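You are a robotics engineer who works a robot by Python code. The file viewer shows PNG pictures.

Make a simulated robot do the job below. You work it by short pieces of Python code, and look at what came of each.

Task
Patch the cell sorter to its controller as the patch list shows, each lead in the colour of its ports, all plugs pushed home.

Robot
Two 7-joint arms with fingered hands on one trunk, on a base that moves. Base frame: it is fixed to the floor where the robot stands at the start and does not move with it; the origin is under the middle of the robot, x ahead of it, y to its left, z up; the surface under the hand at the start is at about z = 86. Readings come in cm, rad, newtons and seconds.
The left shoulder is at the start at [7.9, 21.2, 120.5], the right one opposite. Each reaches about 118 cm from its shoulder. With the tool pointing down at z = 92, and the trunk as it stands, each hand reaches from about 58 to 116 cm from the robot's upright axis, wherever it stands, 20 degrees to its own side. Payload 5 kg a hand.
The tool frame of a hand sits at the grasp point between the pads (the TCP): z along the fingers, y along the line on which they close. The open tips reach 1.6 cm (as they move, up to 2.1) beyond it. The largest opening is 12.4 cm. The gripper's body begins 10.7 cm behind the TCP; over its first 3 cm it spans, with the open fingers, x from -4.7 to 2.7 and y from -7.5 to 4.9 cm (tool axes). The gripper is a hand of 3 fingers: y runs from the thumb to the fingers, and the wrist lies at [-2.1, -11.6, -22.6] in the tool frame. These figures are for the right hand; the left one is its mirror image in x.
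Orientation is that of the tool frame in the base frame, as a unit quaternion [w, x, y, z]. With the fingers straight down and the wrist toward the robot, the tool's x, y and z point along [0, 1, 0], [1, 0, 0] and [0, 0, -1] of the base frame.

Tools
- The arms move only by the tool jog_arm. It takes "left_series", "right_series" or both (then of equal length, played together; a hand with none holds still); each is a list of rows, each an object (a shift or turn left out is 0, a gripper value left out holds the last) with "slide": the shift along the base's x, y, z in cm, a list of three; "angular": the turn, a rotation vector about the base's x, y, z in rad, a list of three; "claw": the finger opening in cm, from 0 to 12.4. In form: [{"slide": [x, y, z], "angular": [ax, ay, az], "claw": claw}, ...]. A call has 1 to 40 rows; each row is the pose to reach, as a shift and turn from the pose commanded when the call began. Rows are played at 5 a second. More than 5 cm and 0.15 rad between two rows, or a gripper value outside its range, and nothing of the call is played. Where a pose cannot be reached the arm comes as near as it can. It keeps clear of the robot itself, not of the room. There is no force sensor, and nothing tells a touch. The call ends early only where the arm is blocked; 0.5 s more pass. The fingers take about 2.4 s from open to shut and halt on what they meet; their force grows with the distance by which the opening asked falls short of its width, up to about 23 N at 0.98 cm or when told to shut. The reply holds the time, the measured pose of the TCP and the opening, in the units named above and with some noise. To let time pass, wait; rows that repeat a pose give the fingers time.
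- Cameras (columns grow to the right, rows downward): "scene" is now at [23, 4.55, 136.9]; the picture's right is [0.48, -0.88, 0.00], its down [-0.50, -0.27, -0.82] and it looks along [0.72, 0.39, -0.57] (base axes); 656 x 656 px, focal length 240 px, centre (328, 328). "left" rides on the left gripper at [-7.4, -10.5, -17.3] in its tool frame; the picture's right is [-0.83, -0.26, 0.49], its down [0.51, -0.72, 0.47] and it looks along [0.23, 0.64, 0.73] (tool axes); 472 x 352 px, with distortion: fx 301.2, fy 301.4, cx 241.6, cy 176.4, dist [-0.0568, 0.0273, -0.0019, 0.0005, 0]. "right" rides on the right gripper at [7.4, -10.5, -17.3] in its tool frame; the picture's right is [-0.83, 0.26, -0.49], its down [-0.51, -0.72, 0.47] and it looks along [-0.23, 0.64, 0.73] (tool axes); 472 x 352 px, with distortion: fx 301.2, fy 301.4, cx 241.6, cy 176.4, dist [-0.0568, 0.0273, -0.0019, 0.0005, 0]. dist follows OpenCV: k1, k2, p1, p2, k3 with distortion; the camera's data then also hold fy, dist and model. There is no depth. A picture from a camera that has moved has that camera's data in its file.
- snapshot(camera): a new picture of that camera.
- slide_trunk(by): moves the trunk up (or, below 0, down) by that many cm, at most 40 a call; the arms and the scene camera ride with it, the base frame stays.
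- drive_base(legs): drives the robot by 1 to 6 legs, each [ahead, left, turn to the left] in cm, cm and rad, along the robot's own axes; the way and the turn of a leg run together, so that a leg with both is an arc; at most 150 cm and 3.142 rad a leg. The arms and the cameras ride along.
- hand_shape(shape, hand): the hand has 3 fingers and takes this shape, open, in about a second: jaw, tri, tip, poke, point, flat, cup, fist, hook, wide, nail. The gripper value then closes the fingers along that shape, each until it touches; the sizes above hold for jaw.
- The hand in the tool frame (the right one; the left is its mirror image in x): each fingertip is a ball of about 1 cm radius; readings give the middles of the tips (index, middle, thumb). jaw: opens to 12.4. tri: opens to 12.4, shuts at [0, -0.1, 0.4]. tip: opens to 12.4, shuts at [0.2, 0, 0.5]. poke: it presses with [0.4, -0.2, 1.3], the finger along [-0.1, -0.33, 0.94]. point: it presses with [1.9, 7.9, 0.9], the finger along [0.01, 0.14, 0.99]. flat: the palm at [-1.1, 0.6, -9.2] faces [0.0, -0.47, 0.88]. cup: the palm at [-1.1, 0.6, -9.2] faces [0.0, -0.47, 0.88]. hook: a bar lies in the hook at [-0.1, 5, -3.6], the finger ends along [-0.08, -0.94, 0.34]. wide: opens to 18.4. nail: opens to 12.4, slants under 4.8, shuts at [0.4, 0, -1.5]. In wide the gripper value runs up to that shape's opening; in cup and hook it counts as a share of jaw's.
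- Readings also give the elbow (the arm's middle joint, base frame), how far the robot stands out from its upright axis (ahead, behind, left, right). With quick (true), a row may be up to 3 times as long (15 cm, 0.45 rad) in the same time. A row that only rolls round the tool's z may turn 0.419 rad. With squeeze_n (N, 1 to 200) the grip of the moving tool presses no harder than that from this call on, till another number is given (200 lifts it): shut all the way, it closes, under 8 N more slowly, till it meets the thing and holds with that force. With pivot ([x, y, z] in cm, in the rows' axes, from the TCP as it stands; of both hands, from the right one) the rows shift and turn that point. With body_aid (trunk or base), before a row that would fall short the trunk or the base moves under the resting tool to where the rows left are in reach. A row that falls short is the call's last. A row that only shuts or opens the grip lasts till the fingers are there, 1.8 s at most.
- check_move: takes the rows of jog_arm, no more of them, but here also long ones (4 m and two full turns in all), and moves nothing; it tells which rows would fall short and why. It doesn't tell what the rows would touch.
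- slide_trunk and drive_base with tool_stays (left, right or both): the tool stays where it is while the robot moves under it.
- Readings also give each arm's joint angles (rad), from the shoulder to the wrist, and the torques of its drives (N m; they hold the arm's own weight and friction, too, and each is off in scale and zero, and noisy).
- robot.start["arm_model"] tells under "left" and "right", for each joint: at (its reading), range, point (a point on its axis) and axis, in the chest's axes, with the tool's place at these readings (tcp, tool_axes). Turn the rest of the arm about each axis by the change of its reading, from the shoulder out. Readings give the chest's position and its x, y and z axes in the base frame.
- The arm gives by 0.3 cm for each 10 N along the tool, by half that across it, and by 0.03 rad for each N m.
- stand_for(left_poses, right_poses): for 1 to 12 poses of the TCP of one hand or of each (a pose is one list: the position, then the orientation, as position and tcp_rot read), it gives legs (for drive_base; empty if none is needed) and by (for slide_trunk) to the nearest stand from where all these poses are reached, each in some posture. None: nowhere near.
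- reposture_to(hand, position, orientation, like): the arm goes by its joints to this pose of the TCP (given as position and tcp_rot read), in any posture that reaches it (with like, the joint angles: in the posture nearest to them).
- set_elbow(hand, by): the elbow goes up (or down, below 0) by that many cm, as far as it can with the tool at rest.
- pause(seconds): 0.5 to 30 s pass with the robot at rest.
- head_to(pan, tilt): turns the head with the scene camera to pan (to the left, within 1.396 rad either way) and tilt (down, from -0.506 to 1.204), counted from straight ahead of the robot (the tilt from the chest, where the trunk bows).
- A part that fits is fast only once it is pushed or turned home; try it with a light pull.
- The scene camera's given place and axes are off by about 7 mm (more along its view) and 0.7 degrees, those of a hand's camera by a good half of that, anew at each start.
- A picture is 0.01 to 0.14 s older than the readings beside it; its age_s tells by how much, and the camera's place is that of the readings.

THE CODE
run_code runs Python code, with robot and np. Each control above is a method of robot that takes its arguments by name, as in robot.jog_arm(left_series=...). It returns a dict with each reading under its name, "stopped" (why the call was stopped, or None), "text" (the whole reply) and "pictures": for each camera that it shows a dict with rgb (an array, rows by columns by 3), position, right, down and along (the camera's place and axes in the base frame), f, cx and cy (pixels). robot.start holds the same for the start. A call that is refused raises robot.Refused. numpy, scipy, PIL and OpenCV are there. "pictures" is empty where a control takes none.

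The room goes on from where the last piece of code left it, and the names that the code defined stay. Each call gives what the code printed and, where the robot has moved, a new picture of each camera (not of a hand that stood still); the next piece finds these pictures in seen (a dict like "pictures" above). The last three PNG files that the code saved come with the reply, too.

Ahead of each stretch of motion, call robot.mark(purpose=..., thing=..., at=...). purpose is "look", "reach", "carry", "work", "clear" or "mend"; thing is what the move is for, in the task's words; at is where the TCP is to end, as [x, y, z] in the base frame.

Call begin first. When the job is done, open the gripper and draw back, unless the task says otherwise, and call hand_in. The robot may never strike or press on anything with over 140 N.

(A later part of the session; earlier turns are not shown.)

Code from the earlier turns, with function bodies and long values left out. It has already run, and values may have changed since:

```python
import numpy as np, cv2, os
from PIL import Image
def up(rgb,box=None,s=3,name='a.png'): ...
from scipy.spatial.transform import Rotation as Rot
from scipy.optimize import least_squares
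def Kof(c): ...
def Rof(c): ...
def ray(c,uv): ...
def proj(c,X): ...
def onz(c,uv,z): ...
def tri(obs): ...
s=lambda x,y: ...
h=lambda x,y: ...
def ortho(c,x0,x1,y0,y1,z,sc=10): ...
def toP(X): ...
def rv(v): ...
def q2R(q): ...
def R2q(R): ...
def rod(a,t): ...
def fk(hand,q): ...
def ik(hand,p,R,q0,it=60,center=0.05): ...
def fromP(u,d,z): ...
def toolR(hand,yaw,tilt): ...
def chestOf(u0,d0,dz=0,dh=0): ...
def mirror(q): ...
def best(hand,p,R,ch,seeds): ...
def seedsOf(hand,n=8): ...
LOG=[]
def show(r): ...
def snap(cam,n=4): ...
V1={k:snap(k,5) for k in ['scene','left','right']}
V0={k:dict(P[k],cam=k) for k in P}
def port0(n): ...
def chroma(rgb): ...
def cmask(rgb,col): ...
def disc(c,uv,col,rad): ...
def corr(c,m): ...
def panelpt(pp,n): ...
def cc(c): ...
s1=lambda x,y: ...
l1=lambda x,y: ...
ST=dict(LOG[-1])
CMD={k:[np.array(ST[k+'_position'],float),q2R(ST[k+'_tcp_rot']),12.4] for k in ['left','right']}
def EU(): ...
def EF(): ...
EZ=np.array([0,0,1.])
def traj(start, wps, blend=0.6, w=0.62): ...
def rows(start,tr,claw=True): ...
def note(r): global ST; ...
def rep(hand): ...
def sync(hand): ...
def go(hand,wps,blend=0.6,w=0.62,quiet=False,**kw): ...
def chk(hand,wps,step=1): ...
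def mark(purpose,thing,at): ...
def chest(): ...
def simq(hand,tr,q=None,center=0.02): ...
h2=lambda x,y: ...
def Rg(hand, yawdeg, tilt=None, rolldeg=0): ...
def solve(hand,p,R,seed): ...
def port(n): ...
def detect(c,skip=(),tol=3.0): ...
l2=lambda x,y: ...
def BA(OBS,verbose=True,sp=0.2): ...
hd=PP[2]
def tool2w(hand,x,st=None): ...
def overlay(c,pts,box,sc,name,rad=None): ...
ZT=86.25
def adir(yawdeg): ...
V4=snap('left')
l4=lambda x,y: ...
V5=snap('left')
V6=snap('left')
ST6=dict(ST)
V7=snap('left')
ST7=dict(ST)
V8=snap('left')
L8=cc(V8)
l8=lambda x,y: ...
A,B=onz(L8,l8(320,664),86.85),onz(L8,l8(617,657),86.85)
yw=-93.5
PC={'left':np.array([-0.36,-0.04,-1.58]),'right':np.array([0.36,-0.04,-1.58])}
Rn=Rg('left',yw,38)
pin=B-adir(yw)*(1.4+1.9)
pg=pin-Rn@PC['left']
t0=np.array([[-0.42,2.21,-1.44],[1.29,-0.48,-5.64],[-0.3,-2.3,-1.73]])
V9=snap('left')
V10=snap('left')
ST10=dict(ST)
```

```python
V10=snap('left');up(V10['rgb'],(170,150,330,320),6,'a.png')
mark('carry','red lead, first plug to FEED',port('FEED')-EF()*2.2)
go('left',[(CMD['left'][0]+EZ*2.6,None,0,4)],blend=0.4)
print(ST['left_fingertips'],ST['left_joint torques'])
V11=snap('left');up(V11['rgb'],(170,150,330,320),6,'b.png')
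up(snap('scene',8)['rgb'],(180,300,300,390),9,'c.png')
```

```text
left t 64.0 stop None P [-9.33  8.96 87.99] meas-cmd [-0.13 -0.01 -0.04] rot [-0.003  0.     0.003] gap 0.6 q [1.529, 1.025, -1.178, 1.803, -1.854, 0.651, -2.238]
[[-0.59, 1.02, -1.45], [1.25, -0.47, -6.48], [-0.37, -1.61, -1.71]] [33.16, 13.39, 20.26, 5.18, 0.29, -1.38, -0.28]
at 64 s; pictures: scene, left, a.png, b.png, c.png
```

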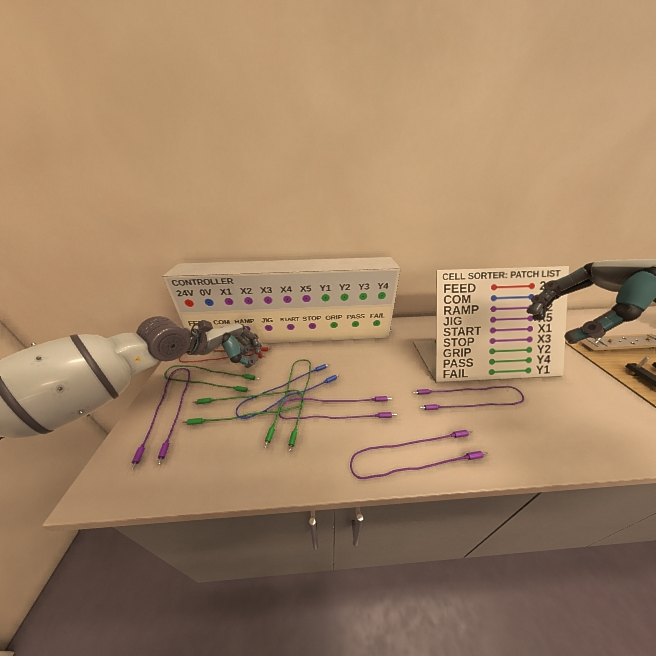

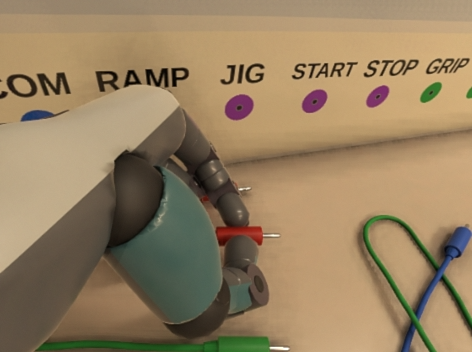

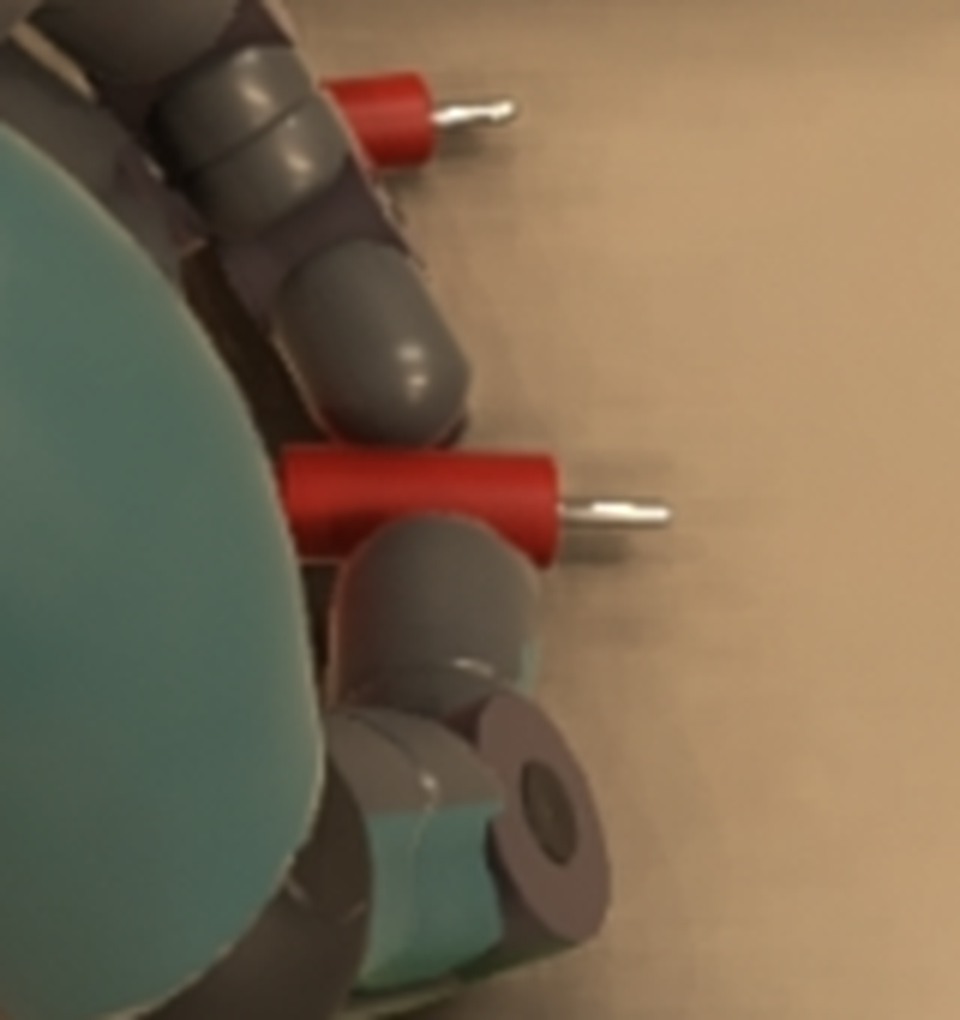

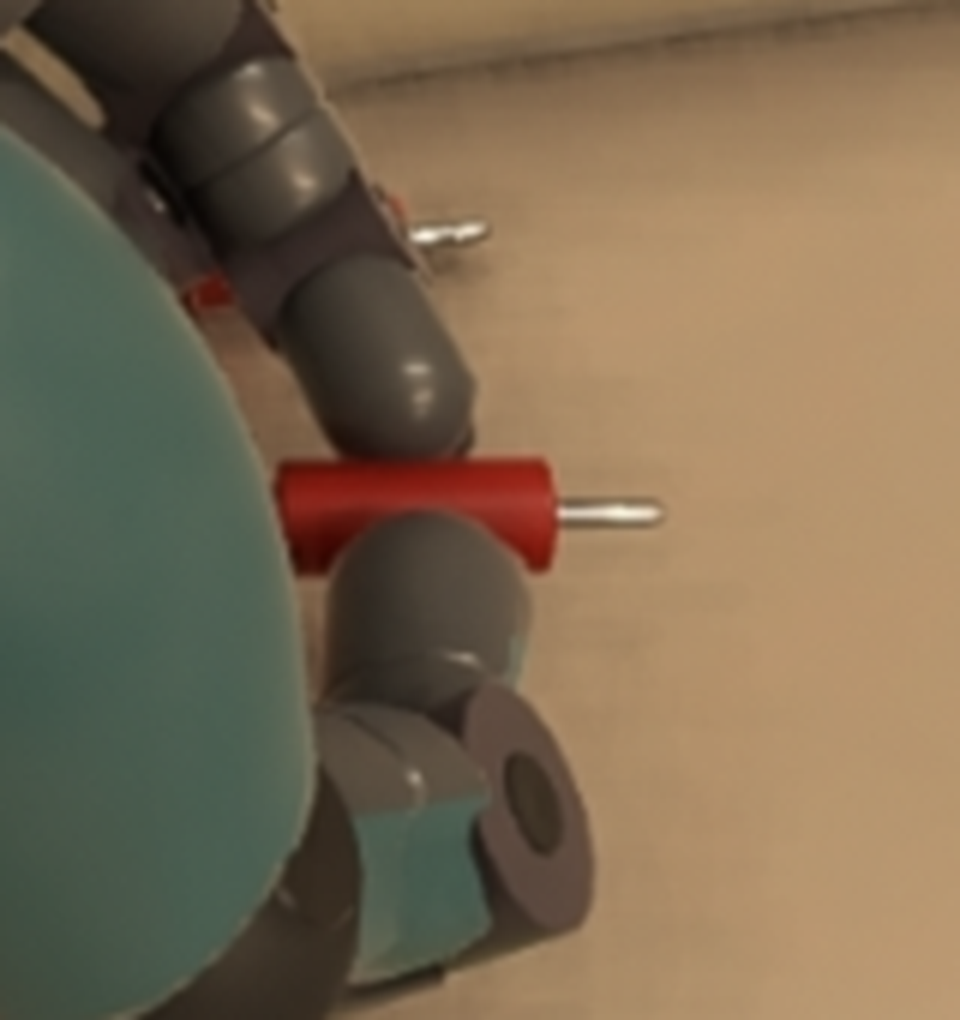

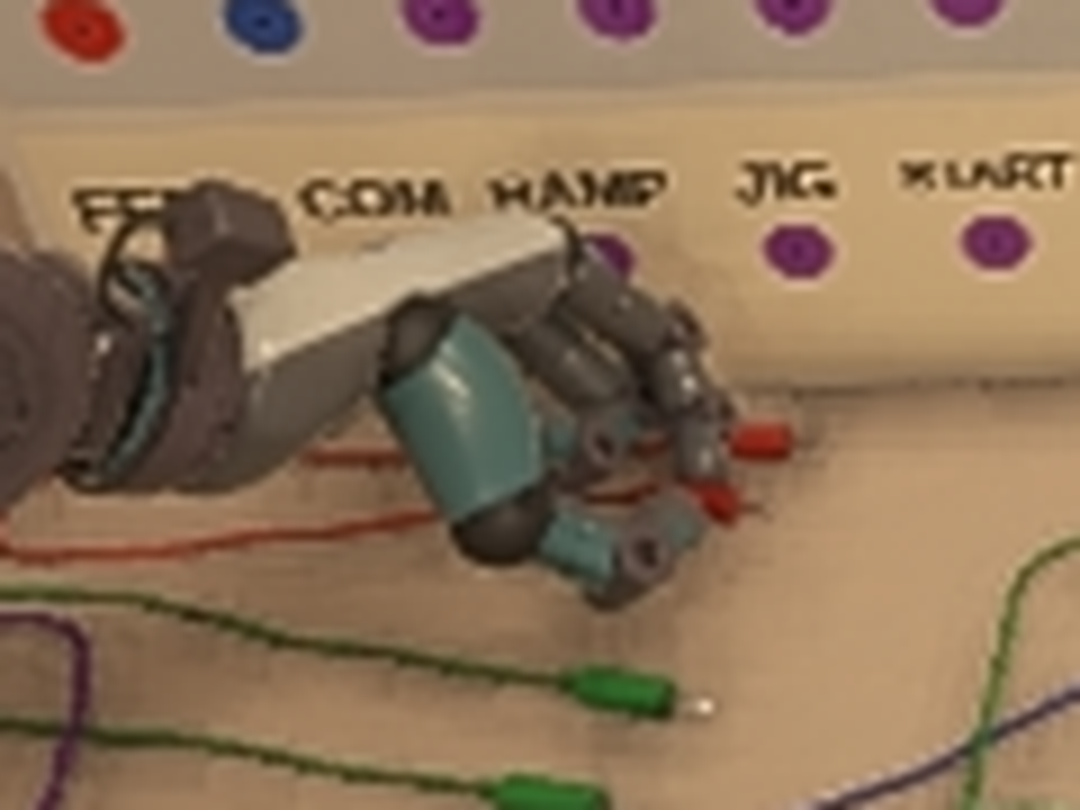

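```python
ST11=dict(ST)
go('left',[(CMD['left'][0]+EZ*1.5+EF()*-0.7,None,0,3)],blend=0.3,squeeze_n=12)
print(ST['left_fingertips'],ST['left_joint torques'])
V12=snap('left');up(V12['rgb'],(170,150,330,320),6,'b.png');ST12=dict(ST)
up(snap('scene',8)['rgb'],(180,300,300,390),9,'c.png')
```

```text
left t 65.4 stop None P [-9.22  9.71 89.6 ] meas-cmd [-0.02  0.04  0.07] rot [-0.003  0.003  0.002] gap 0.44 q [1.538, 1.042, -1.168, 1.834, -1.857, 0.67, -2.215]
[[-0.7, 1.01, -1.4], [1.2, -0.32, -6.84], [-0.29, -1.71, -1.58]] [33.15, 12.93, 20.16, 4.69, 0.31, -1.48, -0.21]
at 65 s; pictures: scene, left, b.png, c.png
```

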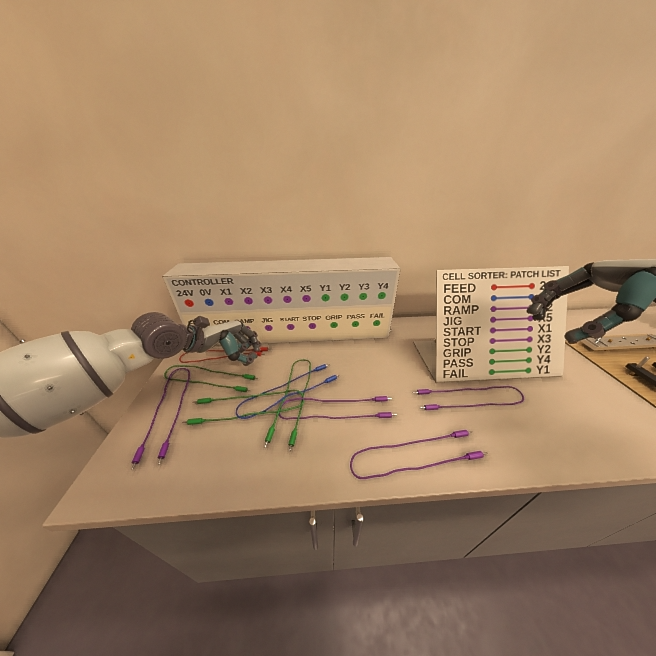

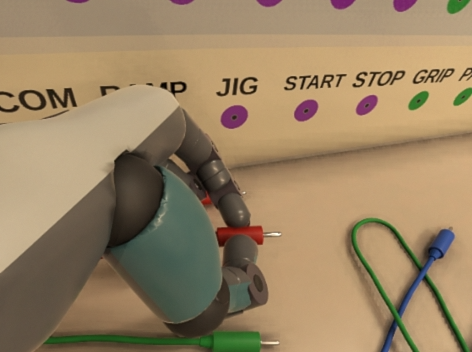

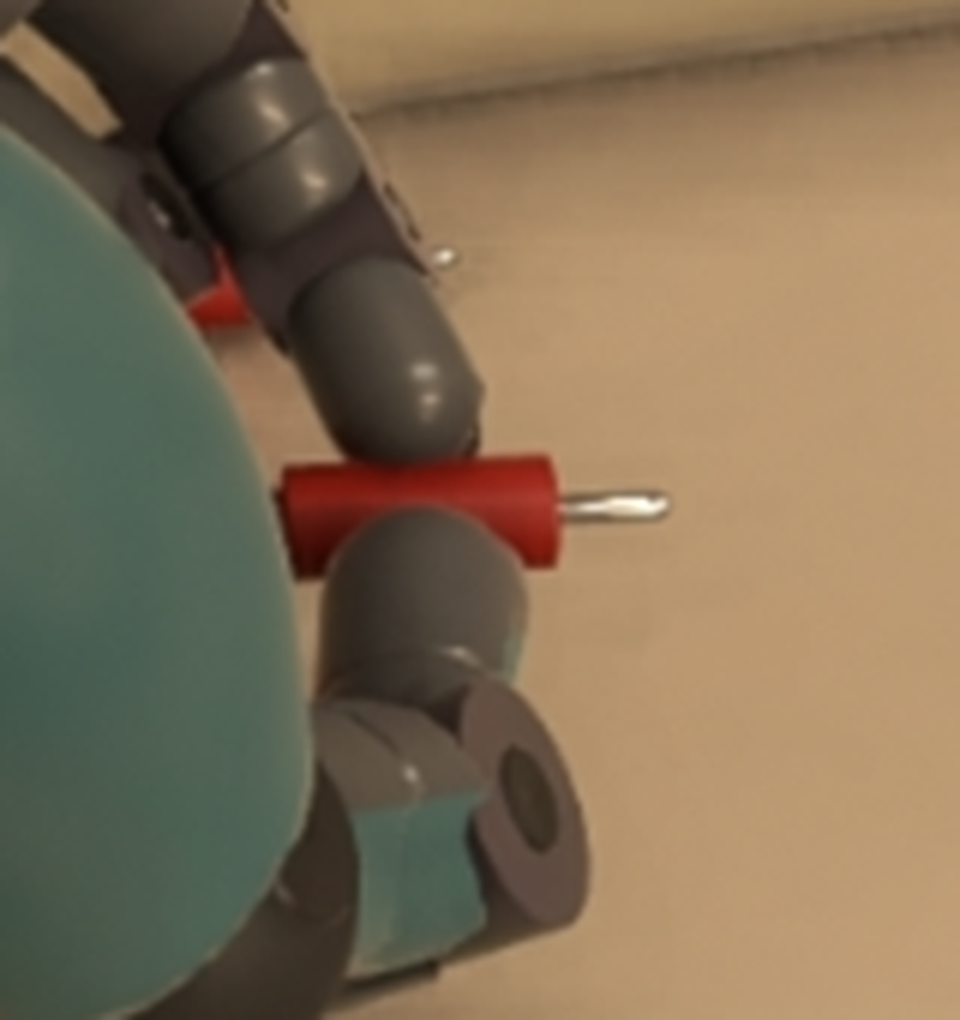

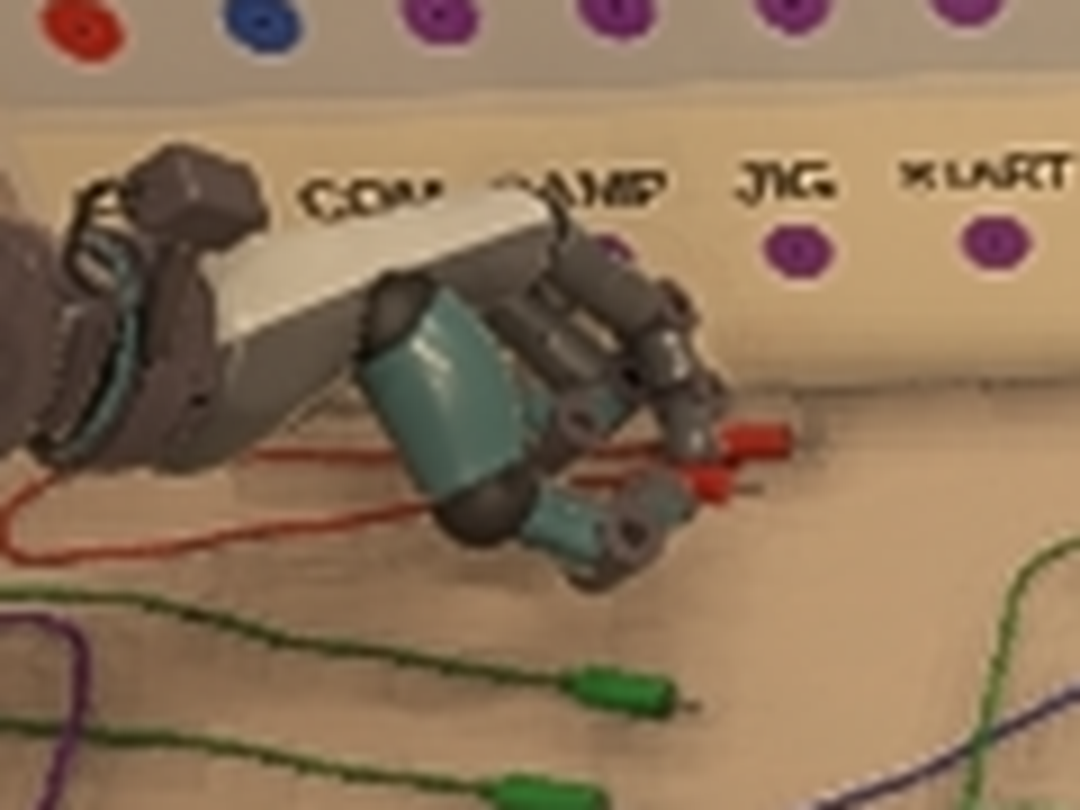

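```python
VR=snap('right',8);print(toP(cc(VR)['position']))
up(VR['rgb'],(0,110,100,200),10,'a.png')
up(V10['rgb'],(205,212,295,256),12,'b.png');up(V11['rgb'],(205,212,295,256),12,'c.png');up(V12['rgb'],(205,212,295,256),12,'d.png')
Image.fromarray(np.vstack([np.array(Image.open(f)) for f in ['b.png','c.png','d.png']])).save('b.png');os.remove('c.png');os.remove('d.png')
```

```text
[ 57.015  40.541 129.098]
at 65 s; pictures: a.png, b.png
```

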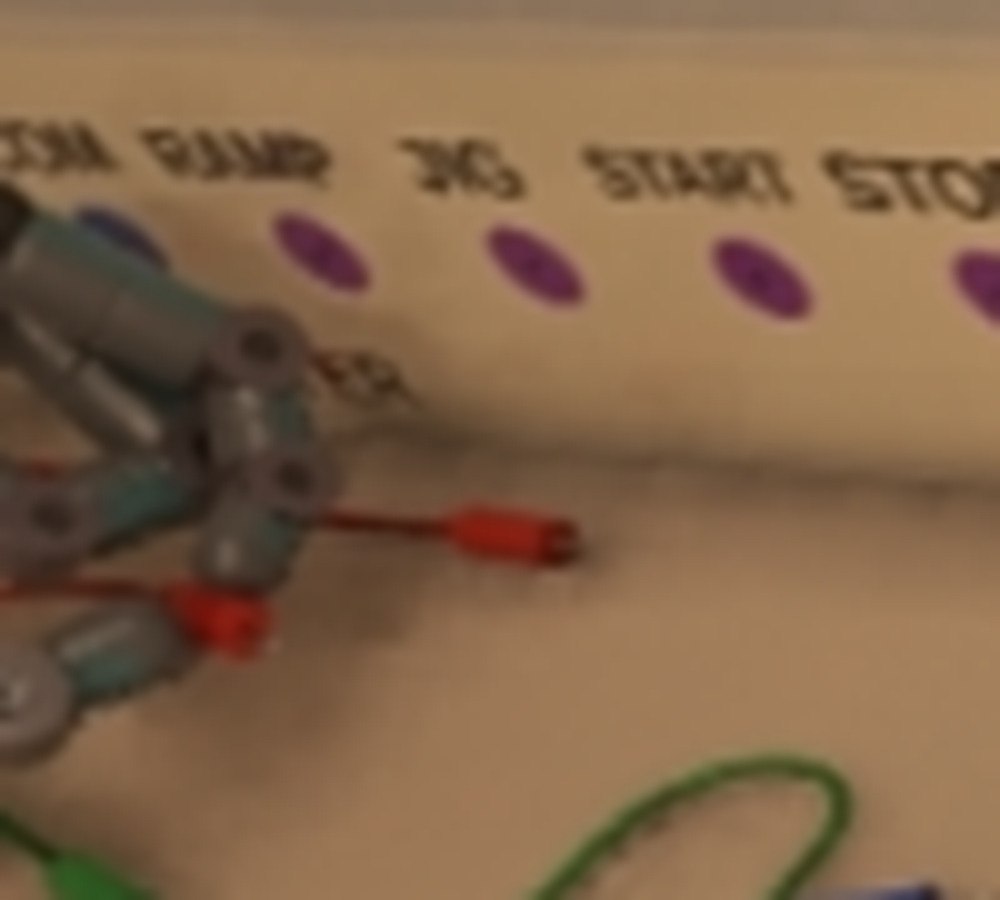

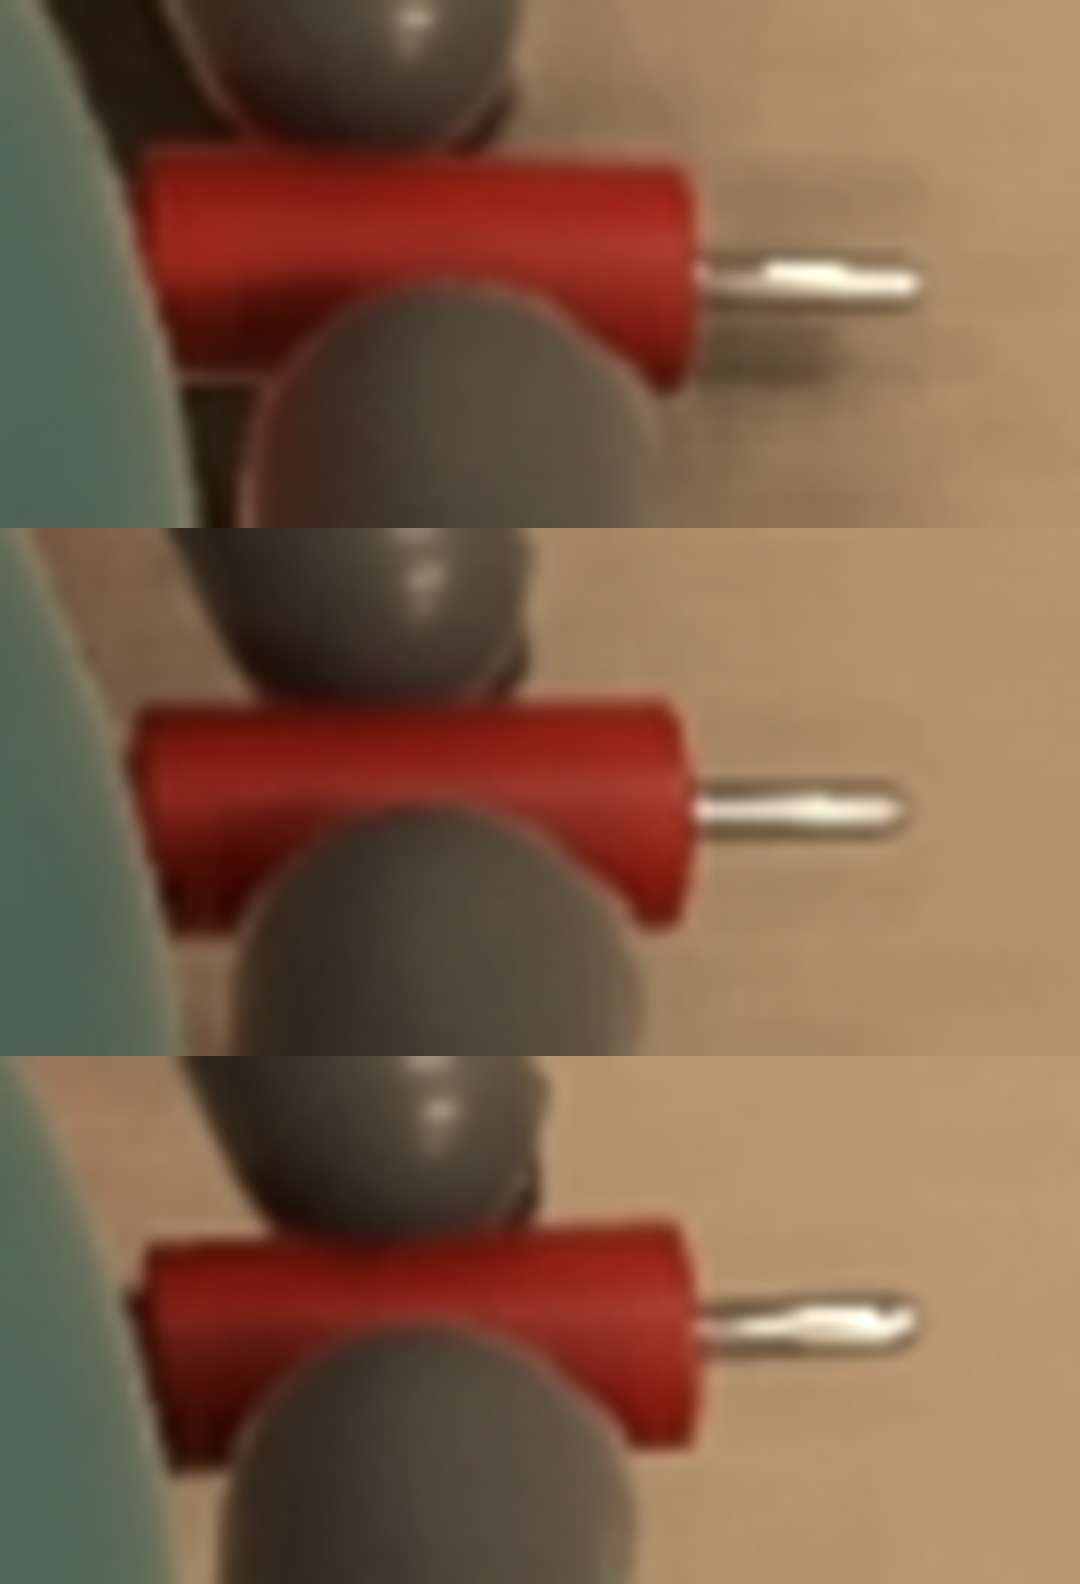

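```python
from scipy.ndimage import map_coordinates, spline_filter
def refine(c,skip=(),verbose=False):
    o=detect(c,skip);c2=cc(c)
    if not o: return c2
    X=np.array([port(n) for n in o]);U=np.array(list(o.values()))
    f=lambda e:np.r_[e[:3]/0.08,e[3:]/0.0015,((proj(corr(c2,e),X)-U)/0.2).ravel()]
    sol=least_squares(f,np.zeros(6),loss='soft_l1',f_scale=2,x_scale=[.1,.1,.1,.002,.002,.002])
    if verbose: print(list(o),sol.x,np.abs(sol.fun[6:]).max()*0.2)
    return corr(c2,sol.x)
def samp(c,uv):
    if '_sp' not in c: c['_sp']=[spline_filter(c['rgb'][...,k].astype(float),3) for k in range(3)]
    return np.stack([map_coordinates(c['_sp'][k],[uv[...,1],uv[...,0]],order=3,prefilter=False,mode='nearest') for k in range(3)],-1)
PR,LB,LP=0.6,2.8,1.4
def contour(c,F,a,r=None,Lb=None):
    r=r or PR;Lb=Lb or LB
    w=c['position']-F;e1=w-(w@a)*a;D=np.linalg.norm(e1);e1=e1/D;e2=np.cross(a,e1);k=r/D
    X=[];T=[];O=[]
    for sg in(1,-1):
        n=k*e1+sg*np.sqrt(1-k*k)*e2
        for t in np.linspace(0.06,0.94,24): X.append(F-t*Lb*a+r*n);T.append(a);O.append(n)
    for end,sg in((F,1),(F-Lb*a,-1)):
        side=1 if ((c['position']-end)@a)*sg<0 else -1
        for b in ([-52,-45,-38,-31,-25,25,31,38,45,52] if sg==1 else [-58,-52,52,58]):
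            b=np.radians(b);n=side*np.cos(b)*e1+np.sin(b)*e2;X.append(end+r*n);T.append(np.cross(a,n));O.append(sg*a)
    X,T,O=map(np.array,(X,T,O));u=proj(c,X);t=proj(c,X+0.01*T)-u;o=proj(c,X+0.01*O)-u
    n=np.c_[t[:,1],-t[:,0]];n/=np.linalg.norm(n,axis=1)[:,None];n*=np.sign((n*o).sum(1))[:,None]
    return u,n
def isfinger(rgb):
    ch=chroma(rgb);return (ch[...,0]-ch[...,2]<0.125)
def edges(c,u,n,col,rng_=2.5):
    ss=np.arange(-rng_-2.5,rng_+2.5+.01,0.1);I=samp(c,u[:,None]+ss[None,:,None]*n[:,None]);out=np.full(len(u),np.nan)
    M=cmask(np.clip(I,0,255),col)
    for i in range(len(u)):
        ks=[k for k in range(25,len(ss)-26) if M[i,k] and not M[i,k+1]]
        if not ks: continue
        k=min(ks,key=lambda k:abs(ss[k]));ci,co=I[i,k-20],I[i,k+22]
        if not M[i,k-18] or M[i,k+22] or isfinger(np.clip(co,0,255)) or np.linalg.norm(ci-co)<35: continue
        g=np.gradient(I[i]@(co-ci));seg=g[k-12:k+13];j=np.argmax(seg)+k-12
        lo,hi=max(0,j-12),j+13;wg=np.clip(g[lo:hi]-0.3*g[j],0,None);out[i]=(wg*ss[lo:hi]).sum()/wg.sum()
    return out
def fitplug(views,make,x0,prior,col,iters=(3.5,2,1.2),sig=0.25):
    x=np.array(x0,float)
    for rg in iters:
        data=[]
        for c in views:
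            u,n=contour(c,*make(x));e=edges(c,u,n,col,rg);ok=~np.isnan(e);data.append((c,ok,(u+np.nan_to_num(e)[:,None]*n)[ok],n[ok]))
        def f(x): return np.concatenate([prior(x)]+[((contour(c,*make(x))[0][ok]-t)*n).sum(1)/sig for c,ok,t,n in data])
        sol=least_squares(f,x,loss='cauchy',f_scale=1.5,diff_step=None,x_scale='jac');x=sol.x
    sd=np.sqrt(np.diag(np.linalg.pinv(sol.jac.T@sol.jac)))
    return x,sd,data,np.sqrt(np.mean(sol.fun[len(prior(x)):]**2))*sig
def drawplug(c,F,a,data=None,sc=10,half=(55,30),extra=None):
    uc=proj(c,F-a*0.6)[0];box=np.array([int(uc[0]-half[0]),int(uc[1]-half[1]),int(uc[0]-half[0])+2*half[0],int(uc[1]-half[1])+2*half[1]])
    im=np.array(Image.fromarray(c['rgb']).crop(tuple(box)).resize((2*half[0]*sc,2*half[1]*sc),Image.BICUBIC))
    def dot(uv,colr,rr=2): q=((uv+0.5-box[:2])*sc-0.5);cv2.circle(im,tuple(int(round(v*16)) for v in q),16*rr,colr,-1,cv2.LINE_AA,4)
    for p in contour(c,F,a)[0]: dot(p,(0,255,255),1)
    if data is not None:
        for p in data: dot(p,(255,255,0),1)
    for t in (0,LP-0.18,LP): dot(proj(c,F+a*t)[0],(0,0,255))
    if extra is not None:
        for X in extra: dot(proj(c,X)[0],(255,0,255))
    return im
def adir2(yaw,pitch=0): return adir(yaw)*np.cos(np.radians(pitch))+EZ*np.sin(np.radians(pitch))
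C9=refine(V9,verbose=True);C5=refine(V5,verbose=True);C4=refine(V4,verbose=True)
ims=[]
for c in (C9,C5,C4):
    mk=lambda x:(fromP(x[0],x[1],ZT+x[3]),adir(x[2]),x[3],x[4])
    x,sd,data,rms=fitplug([c],mk,[-8,8.9,-93,0.6,2.8],lambda x:np.array([(x[4]-2.8)/1]),'r');print(x,sd,rms,data[0][1].sum())
    ims.append(drawplug(c,*mk(x)[:2],data[0][2],half=(50,20)))
Image.fromarray(np.vstack(ims)).save('a.png')
```

```text
['COM', 'JIG', 'START', 'STOP', 'GRIP'] [-0.018 -0.131 -0.006  0.    -0.002  0.002] 0.08207020029526291
['COM', 'JIG', 'START', 'STOP', 'GRIP'] [-0.04  -0.057 -0.003  0.001  0.002 -0.002] 0.492010158317413
['JIG', 'START', 'STOP', 'GRIP'] [ 0.005 -0.065 -0.016  0.    -0.     0.001] 0.08231041744819834
[ -8.072   8.934 -96.943   0.612   2.903] [0.007 0.007 0.252 0.003 0.015] 0.21168885415743458 60
[ -7.997   8.748 -93.663   0.608   2.774] [0.01  0.009 0.333 0.003 1.   ] 0.24614320259162015 58
[ -8.032   8.726 -93.926   0.607   2.775] [0.009 0.008 0.305 0.003 1.   ] 0.2045391920819976 57
at 65 s; pictures: a.png
```

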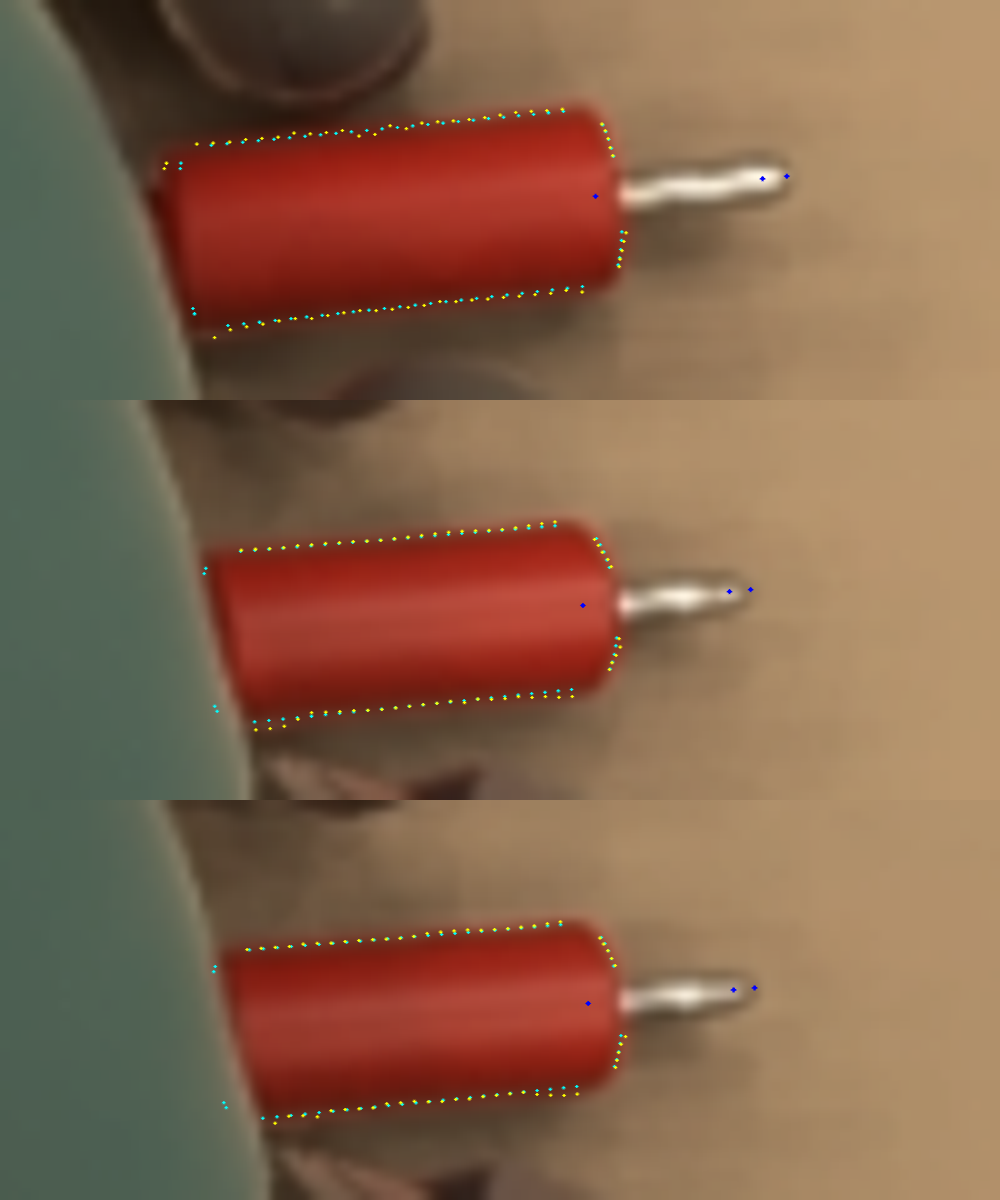

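```python
PR,LB=0.608,3.0
mk5=lambda x:(fromP(x[0],x[1],x[2]),adir2(x[3],x[4]))
C10,C11,C12,CR=refine(V10),refine(V11),refine(V12),refine(VR,verbose=True)
ims=[]
def intool(hand,st,F,a):
    R=q2R(st[hand+'_tcp_rot']);return R.T@(F-st[hand+'_position']),R.T@a
x,sd,data,rms=fitplug([C10],mk5,[-8,9.3,86.86,-104,0],lambda x:np.array([(x[2]-86.86)/0.001,x[4]/0.01]),'r');print('V10 table',x,sd,rms);xa=x;ims.append(drawplug(C10,*mk5(x),data[0][2],half=(50,20)))
for nm,c,dz,dd in(('V10',C10,0,0),('V11',C11,2.4,0),('V12',C12,3.95,0.7)):
    x0=xa+[0,dd,dz,0,0]
    x,sd,data,rms=fitplug([c],mk5,x0,lambda x:(x-x0)/[1,1,1,30,30],'r');print(nm,x,sd,rms,data[0][1].sum())
ims.append(drawplug(C12,*mk5(x),data[0][2],half=(50,20)))
x,sd,data,rms=fitplug([C12,CR],mk5,x0,lambda x:(x-x0)/[1,1,1,30,30],'r');print('two',x,sd,rms,[d[1].sum() for d in data])
ims.append(drawplug(C12,*mk5(x),data[0][2],half=(50,20)));ims.append(drawplug(CR,*mk5(x),data[1][2],half=(20,10),sc=25))
print(toP(tool2w('left',ST12['left_fingertips'][0],ST12)),toP(tool2w('left',ST12['left_fingertips'][2],ST12)))
Image.fromarray(np.vstack(ims)).save('a.png')
```

```text
['X2', 'X3', 'X4', 'X5', 'Y1', 'Y2', 'Y3', 'Y4', 'RAMP', 'JIG', 'START', 'STOP', 'GRIP', 'PASS', 'FAIL'] [-0.052  0.018  0.02  -0.     0.    -0.   ] 0.2658823245792412
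V10 table [  -7.975    9.161   86.86  -106.228    0.   ] [0.011 0.038 0.001 1.569 0.01 ] 0.2779872092555026
V10 [  -7.912    9.188   86.872 -113.651   11.801] [0.34  0.449 0.831 4.172 6.746] 0.4295576689820095 15
V11 [ -8.145   9.007  89.277 -97.506 -13.244] [ 0.337  0.457  0.836  7.421 11.726] 0.3792836610759221 13
V12 [  -7.859    9.841   90.916 -111.619   10.141] [ 0.352  0.457  0.834  6.308 10.312] 0.5267015243255654 13
two [ -8.004  10.317  90.499 -51.004 -59.392] [0.02  0.021 0.019 3.9   0.463] 0.3947738930901939 [np.int64(22), np.int64(33)]
[-9.477  8.674 91.13 ] [-10.071  11.364  91.028]
at 65 s; pictures: a.png
```

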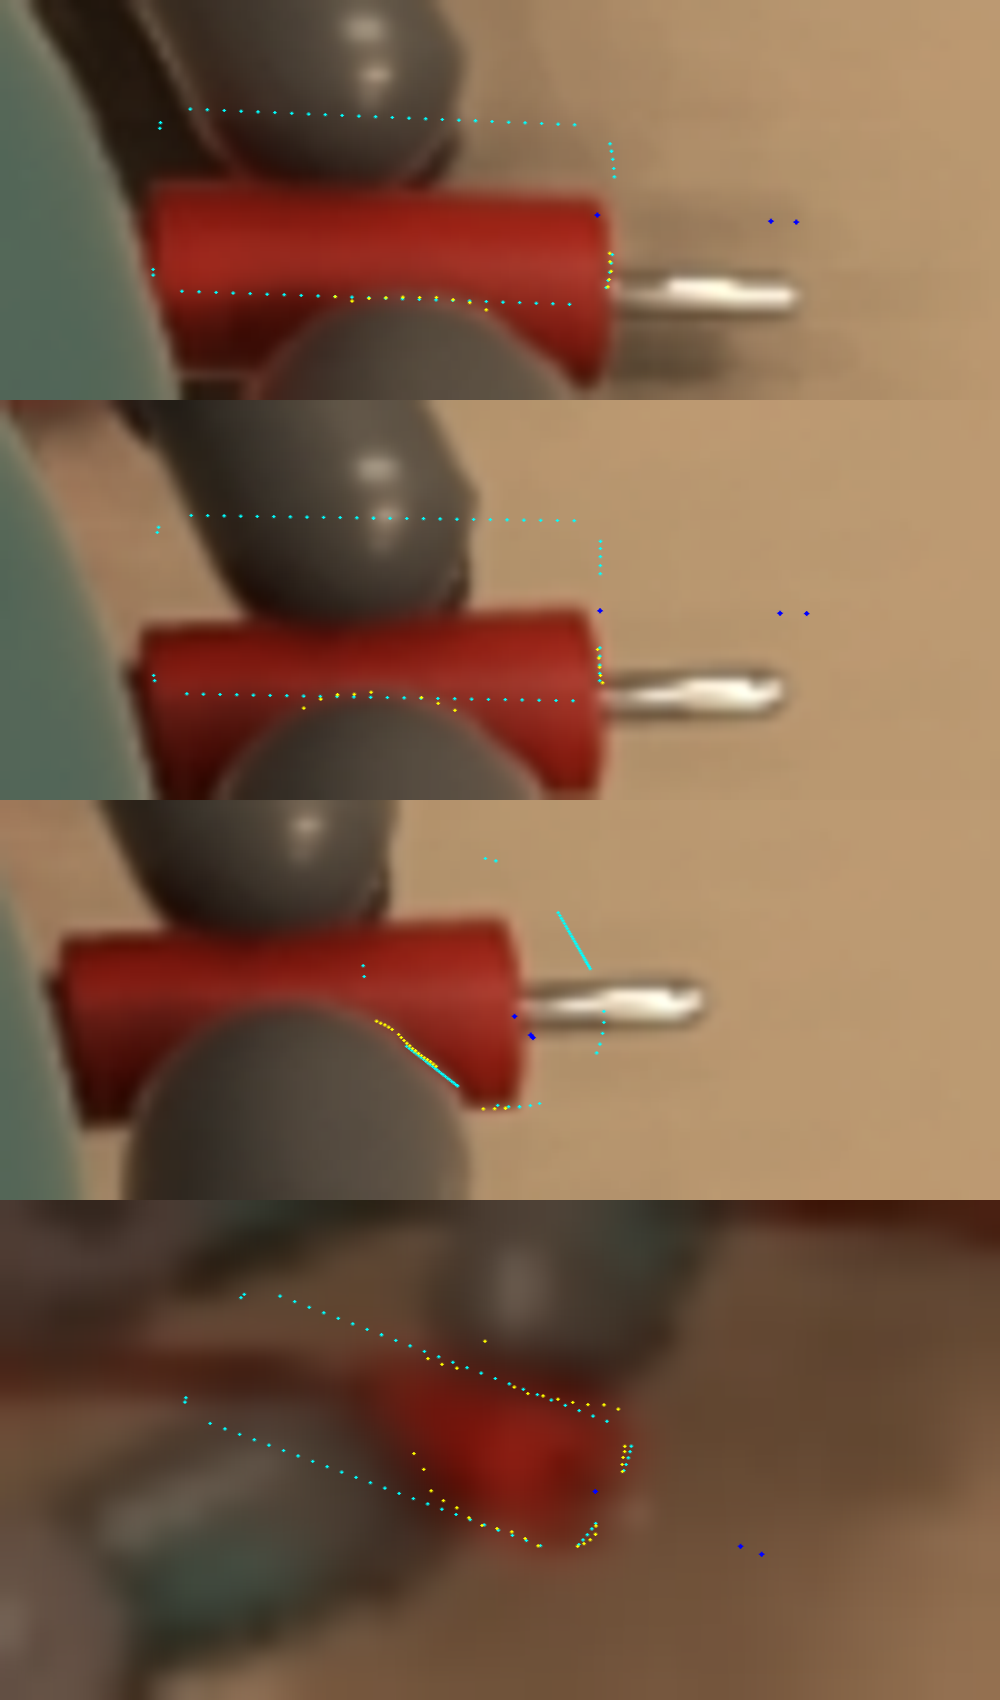

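```python
def isfinger(rgb):
    ch=chroma(rgb);return (ch[...,0]-ch[...,2]<0.135)
TT=np.linspace(0.04,0.96,24)
def contour(c,F,a,r=None,Lb=None):
    r=r or PR;Lb=Lb or LB
    w=c['position']-F;e1=w-(w@a)*a;D=np.linalg.norm(e1);e1=e1/D;e2=np.cross(a,e1);k=r/D
    if e2@c['down']<0: e2=-e2
    X=[];T=[];O=[]
    for sg in(1,-1):   # first 24: lower edge in the picture
        n=k*e1+sg*np.sqrt(1-k*k)*e2
        X.append(F-TT[:,None]*Lb*a+r*n);T.append(np.tile(a,(24,1)));O.append(np.tile(n,(24,1)))
    for end,sg in((F,1),(F-Lb*a,-1)):
        side=1 if ((c['position']-end)@a)*sg<0 else -1
        b=np.radians([-54,-47,-40,-33,-26,26,33,40,47,54] if sg==1 else [-58,-50,50,58])
        n=side*np.cos(b)[:,None]*e1+np.sin(b)[:,None]*e2;X.append(end+r*n);T.append(np.cross(a,n));O.append(np.tile(sg*a,(len(b),1)))
    X,T,O=map(np.vstack,(X,T,O));U=proj(c,np.vstack([X,X+0.01*T,X+0.01*O]));m=len(X);u=U[:m];t=U[m:2*m]-u;o=U[2*m:]-u
    n=np.c_[t[:,1],-t[:,0]];n/=np.linalg.norm(n,axis=1)[:,None];n*=np.sign((n*o).sum(1))[:,None]
    return u,n
HELD=np.ones(62,bool);HELD[2:22]=False;HELD[58:]=False
def coarse(c,F,a,col,use,tr=10,rot=14):
    M=cv2.GaussianBlur(cmask(c['rgb'],col).astype(np.float32),(0,0),0.8)
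    u,n=contour(c,F,a);u,n=u[use],n[use];wt=np.where(np.arange(62)[use]>=48,2.5,1);cen=proj(c,F-a*1.5)[0];best_=None
    g=np.arange(-tr,tr+.1,1.);DX,DY=np.meshgrid(g,g);D=np.c_[DX.ravel(),DY.ravel()]
    for th in np.radians(np.arange(-rot,rot+.1,2)):
        Rm=np.array([[np.cos(th),-np.sin(th)],[np.sin(th),np.cos(th)]]);uu=(u-cen)@Rm.T+cen;nn=n@Rm.T
        sm=lambda q:map_coordinates(M,[q[...,1],q[...,0]],order=1)
        sc=((sm(uu-1.5*nn+D[:,None])-sm(uu+1.5*nn+D[:,None]))*wt).sum(1);i=np.argmax(sc)
        if best_ is None or sc[i]>best_[0]:best_=(sc[i],uu+D[i],nn)
    return best_
def fitplug(views,make,x0,prior,col,iters=(2,1.2),sig=0.25,tr=10,rot=14):
    # views: (camera, held?)
    x=np.array(x0,float)
    def solve_(data,x,loss):
        f=lambda x:np.concatenate([prior(x)]+[((contour(c,*make(x))[0][ok]-t)*n).sum(1)/sig for c,ok,t,n in data])
        return least_squares(f,x,loss=loss,f_scale=1.5,x_scale='jac')
    if tr:
        data=[]
        for c,held in views:
            use=HELD if held else np.ones(62,bool);k=min(1,22/np.linalg.norm(make(x)[0]-c['position'])*1.3)
            b=coarse(c,*make(x)[:2],col,use,round(tr*k),rot);data.append((c,use,b[1],b[2]))
        sg0=sig;sig=1.0;x=solve_(data,x,'linear').x;sig=sg0
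    for rg in iters:
        data=[]
        for c,held in views:
            u,n=contour(c,*make(x));e=edges(c,u,n,col,rg);ok=~np.isnan(e)
            if held: ok&=HELD
            data.append((c,ok,(u+np.nan_to_num(e)[:,None]*n)[ok],n[ok]))
        sol=solve_(data,x,'soft_l1');x=sol.x
    sd=np.sqrt(np.diag(np.linalg.pinv(sol.jac.T@sol.jac)))
    return x,sd,data,np.sqrt(np.mean(sol.fun[len(prior(x)):]**2))*sig
ims=[]
x,sd,data,rms=fitplug([(C10,1)],mk5,[-8,9.6,86.86,-104,0],lambda x:np.array([(x[2]-86.86)/0.001,x[4]/0.01]),'r');print('V10 table',x,sd,rms);xa=x;ims.append(drawplug(C10,*mk5(x),data[0][2],half=(50,20)))
for nm,c,dz,dd in(('V10',C10,0,0),('V11',C11,2.4,0),('V12',C12,3.95,0.7)):
    x0=xa+[0,dd,dz,0,0]
    x,sd,data,rms=fitplug([(c,1)],mk5,x0,lambda x:(x-x0)/[.3,.3,.3,10,10],'r');print(nm,x,sd,rms,data[0][1].sum())
ims.append(drawplug(C12,*mk5(x),data[0][2],half=(50,20)));ims.append(drawplug(CR,*mk5(x),None,half=(20,10),sc=25))
Image.fromarray(np.vstack(ims)).save('a.png')
```

```text
V10 table [  -8.222    9.722   86.86  -106.819   -0.   ] [0.006 0.009 0.001 0.353 0.01 ] 0.20203652842027528
V10 [  -8.334    9.854   87.098 -105.743   -1.233] [0.088 0.115 0.199 2.302 3.389] 0.138195621386002 29
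V11 [  -8.332    9.814   89.477 -102.733   -0.445] [0.087 0.11  0.192 2.355 3.549] 0.26683256549953116 34
V12 [  -8.273   10.521   90.964 -100.829   -0.258] [0.072 0.087 0.157 2.301 3.511] 0.36216178027262136 32
at 65 s; pictures: a.png
```

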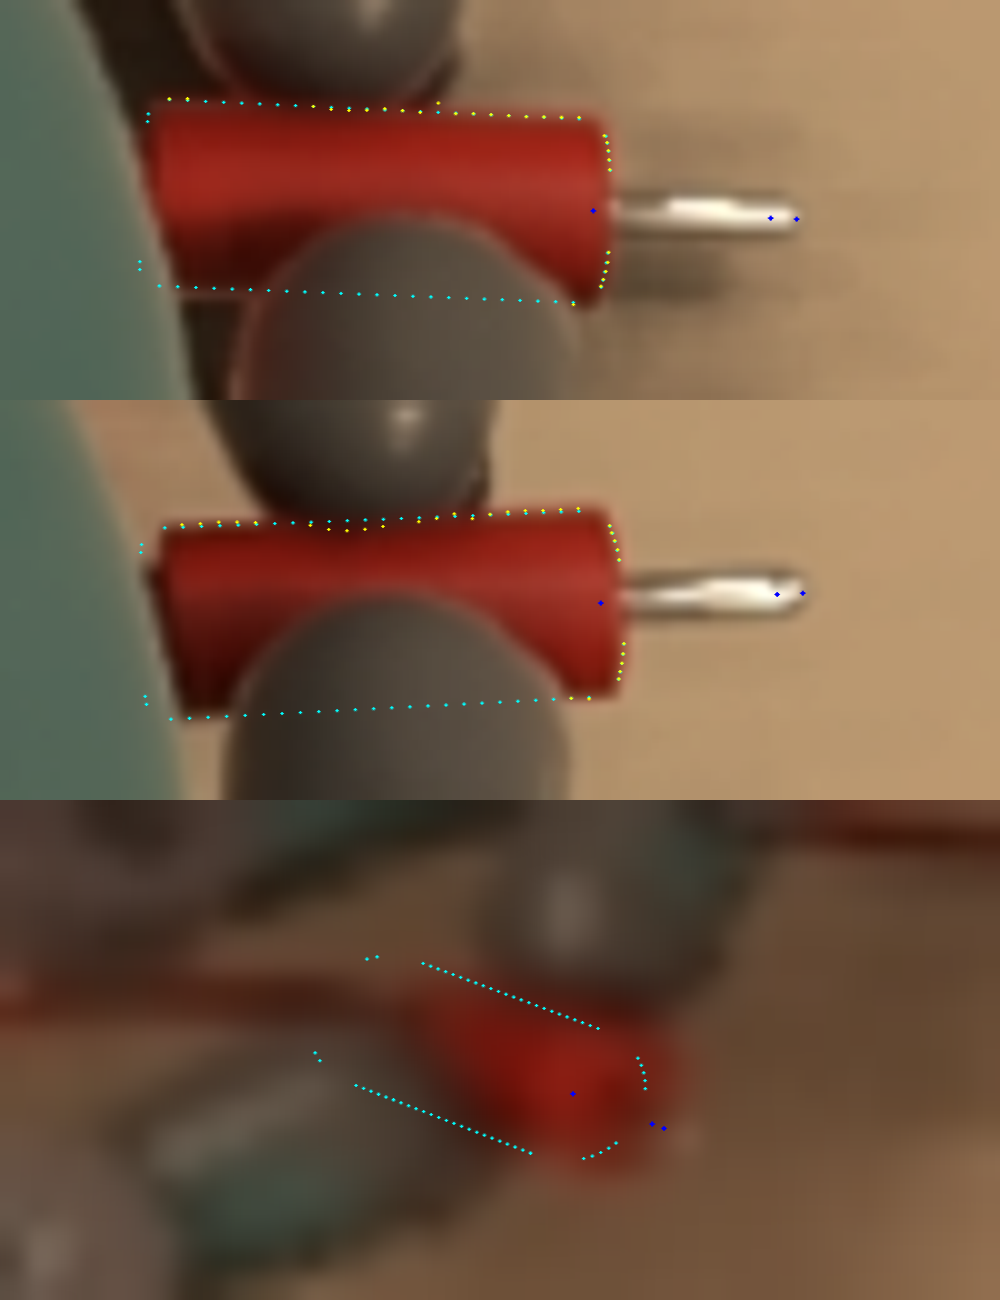

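```python
LB=2.9
x0=xa+[0,0.7,3.95,4,0]
xs,sd,data,rms=fitplug([(C12,1)],mk5,x0,lambda x:(x-x0)/[.3,.3,.3,10,10],'r')
# second view: front face centre by colour centroid of the rim
u,n=contour(CR,*mk5(xs));e=edges(CR,u,n,'r',2.5);print(e[48:58].round(2),n[48:58].round(2).tolist())
o,v=ray(C12,proj(C12,mk5(xs)[0])[0]);print(proj(CR,mk5(xs)[0]+v)-proj(CR,mk5(xs)[0]),toP(o+v)-toP(o))
for st,x,nm in((ST12,xs,'V12'),):
    F,a=intool('left',st,*mk5(x));t=np.array(st['left_fingertips']);print(nm,F,a,(t[0]+t[2])/2)
print(toP(port('FEED')),toP(port('24V')))
```

```text
[1.51 1.54 1.55 1.46 1.32 1.48 1.29 1.09 0.82 0.51] [[0.87, -0.49], [0.93, -0.37], [0.97, -0.24], [0.99, -0.1], [1.0, 0.03], [0.62, 0.79], [0.53, 0.85], [0.44, 0.9], [0.34, 0.94], [0.24, 0.97]]
[[4.943 1.286]] [ 0.331 -0.45  -0.829]
V12 [-1.633 -0.784 -0.502] [-0.77  -0.122  0.626] [-0.495 -0.35  -1.49 ]
[-28.      0.     92.687] [-28.49   -0.    102.694]
at 65 s; pictures: none, as the robot has not moved
```

```python
prs=[(V0['left'],robot.start),(V1['left'],LOG[1]),(V6,ST6),(V7,ST7),(V10,ST10),(V11,ST11),(V12,ST12)]
pp_=[];rr_=[]
for V,st in prs:
    R=q2R(st['left_tcp_rot']);pp_.append(R.T@(V['position']-st['left_position']));rr_.append(R.T@Rof(V))
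print(np.mean(pp_,0),np.std(pp_,0));Rn_=Rot.from_matrix(np.array(rr_)).mean().as_matrix();print(Rn_.T)
pn_=(np.mean(pp_,0)+[-7.38,-10.46,-17.32])/2
Mx=np.diag([-1.,1,1])
TC={'left':(pn_,Rn_),'right':(Mx@pn_,Mx@Rn_@Mx)}
def camtool(c):
    p,R=TC[c['cam']];d=dict(c);d['position']=p;d['right'],d['down'],d['along']=R.T;return cc(d)
def toolpose(cw):
    ct=camtool(cw);R=Rof(cw)@Rof(ct).T;return cw['position']-R@ct['position'],R
GR={}
def gaxes(hand,tilt):
    R=toolR(hand,0,np.radians(tilt));return R.T@[1,0,0],np.array([0,1.,0]),R.T@[0,0,1.]   # ahead, y, up in the tool frame
def inhand(hand,col,c=None,x0=None,hprior=(-0.32,0.05),pprior=(0,2.0),verbose=True):
    c=c or snap(hand);ct=camtool(c);A,Y,U=gaxes(hand,GR[hand]['tilt']);t=np.array(ST[hand+'_fingertips']);mid=(t[0]+t[2])/2
    def mk(x):
        yw_,pt_=np.radians(x[3:5]);a=(A*np.cos(yw_)+Y*np.sin(yw_))*np.cos(pt_)+U*np.sin(pt_)
        return mid+Y*x[1]+U*x[2]+a*x[0],a
    x0=GR[hand].get('x',[1.7,0,-0.32,-6,0]) if x0 is None else x0
    x,sd,data,rms=fitplug([(ct,1)],mk,x0,lambda x:np.array([(x[0]-1.7)/1,x[1]/0.25,(x[2]-hprior[0])/hprior[1],(x[3]+7)/10,(x[4]-pprior[0])/pprior[1]]),col)
    GR[hand].update(x=x,F=mk(x)[0],a=mk(x)[1],c=c,ct=ct,data=data)
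    if verbose: print('in hand: ahead,y,up,yaw,pitch',x.round(2),'sd',sd.round(2),'rms',round(rms,2),'n',data[0][1].sum(),'tips',t[[0,2]].tolist())
    return GR[hand]
def rotbetween(a,b):
    v=np.cross(a,b);s_=np.linalg.norm(v);return np.eye(3) if s_<1e-9 else rv(v/s_*np.arctan2(s_,a@b))
def portpose(hand,name,gap,roll=0):
    g=GR[hand];R=Rg(hand,0,g['tilt'],roll);R=rotbetween(R@g['a'],EF())@R
    return port(name)-EF()*(gap+LP)-R@g['F'],R
GR['left']=dict(tilt=38);g=inhand('left','r',V12)
pw,Rw=toolpose(C12);print(toP(pw+Rw@g['F']),toP(pw),toP(CMD['left'][0]))
pI,RI=portpose('left','FEED',1.2);print(toP(pI))
W=[(fromP(-17,13,94.5),Rg('left',-50,38),None,12),(pI-EF()*3+EZ*0.5,RI,None,12),(pI,None,None,6)]
chk('left',W+[(pI+EF()*3,None,None,6)])
o=simq('left',traj(CMD['left'],W));print(o[-1][0],toP(o[-1][3][3]),toP(o[-1][3][5]))
```

```text
[ -7.349 -10.367 -17.388] [0.104 0.124 0.072]
[[-0.831 -0.262  0.491]
 [ 0.507 -0.721  0.472]
 [ 0.23   0.641  0.732]]
in hand: ahead,y,up,yaw,pitch [ 1.65 -0.07 -0.28 -7.61  0.26] sd [0.02 0.04 0.06 1.13 1.73] rms 0.39 n 35 tips [[-0.7, 1.01, -1.4], [-0.29, -1.71, -1.58]]
[-8.201 10.426 90.809] [-9.27   9.732 89.599] [-9.199  9.671 89.533]
[-28.481   3.791  91.487]
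23 rows; every row is in reach
left fingertips at the last pose, as now bent (base frame): [[81.3, 82.4, 93.0], [77.5, 79.2, 96.2], [82.1, 79.8, 92.9]]
[ 2.152  0.856 -1.92   1.801 -2.399  1.674 -0.169] [-47.23   44.863 121.332] [-14.944  17.612 108.004]
at 65 s; pictures: scene
```

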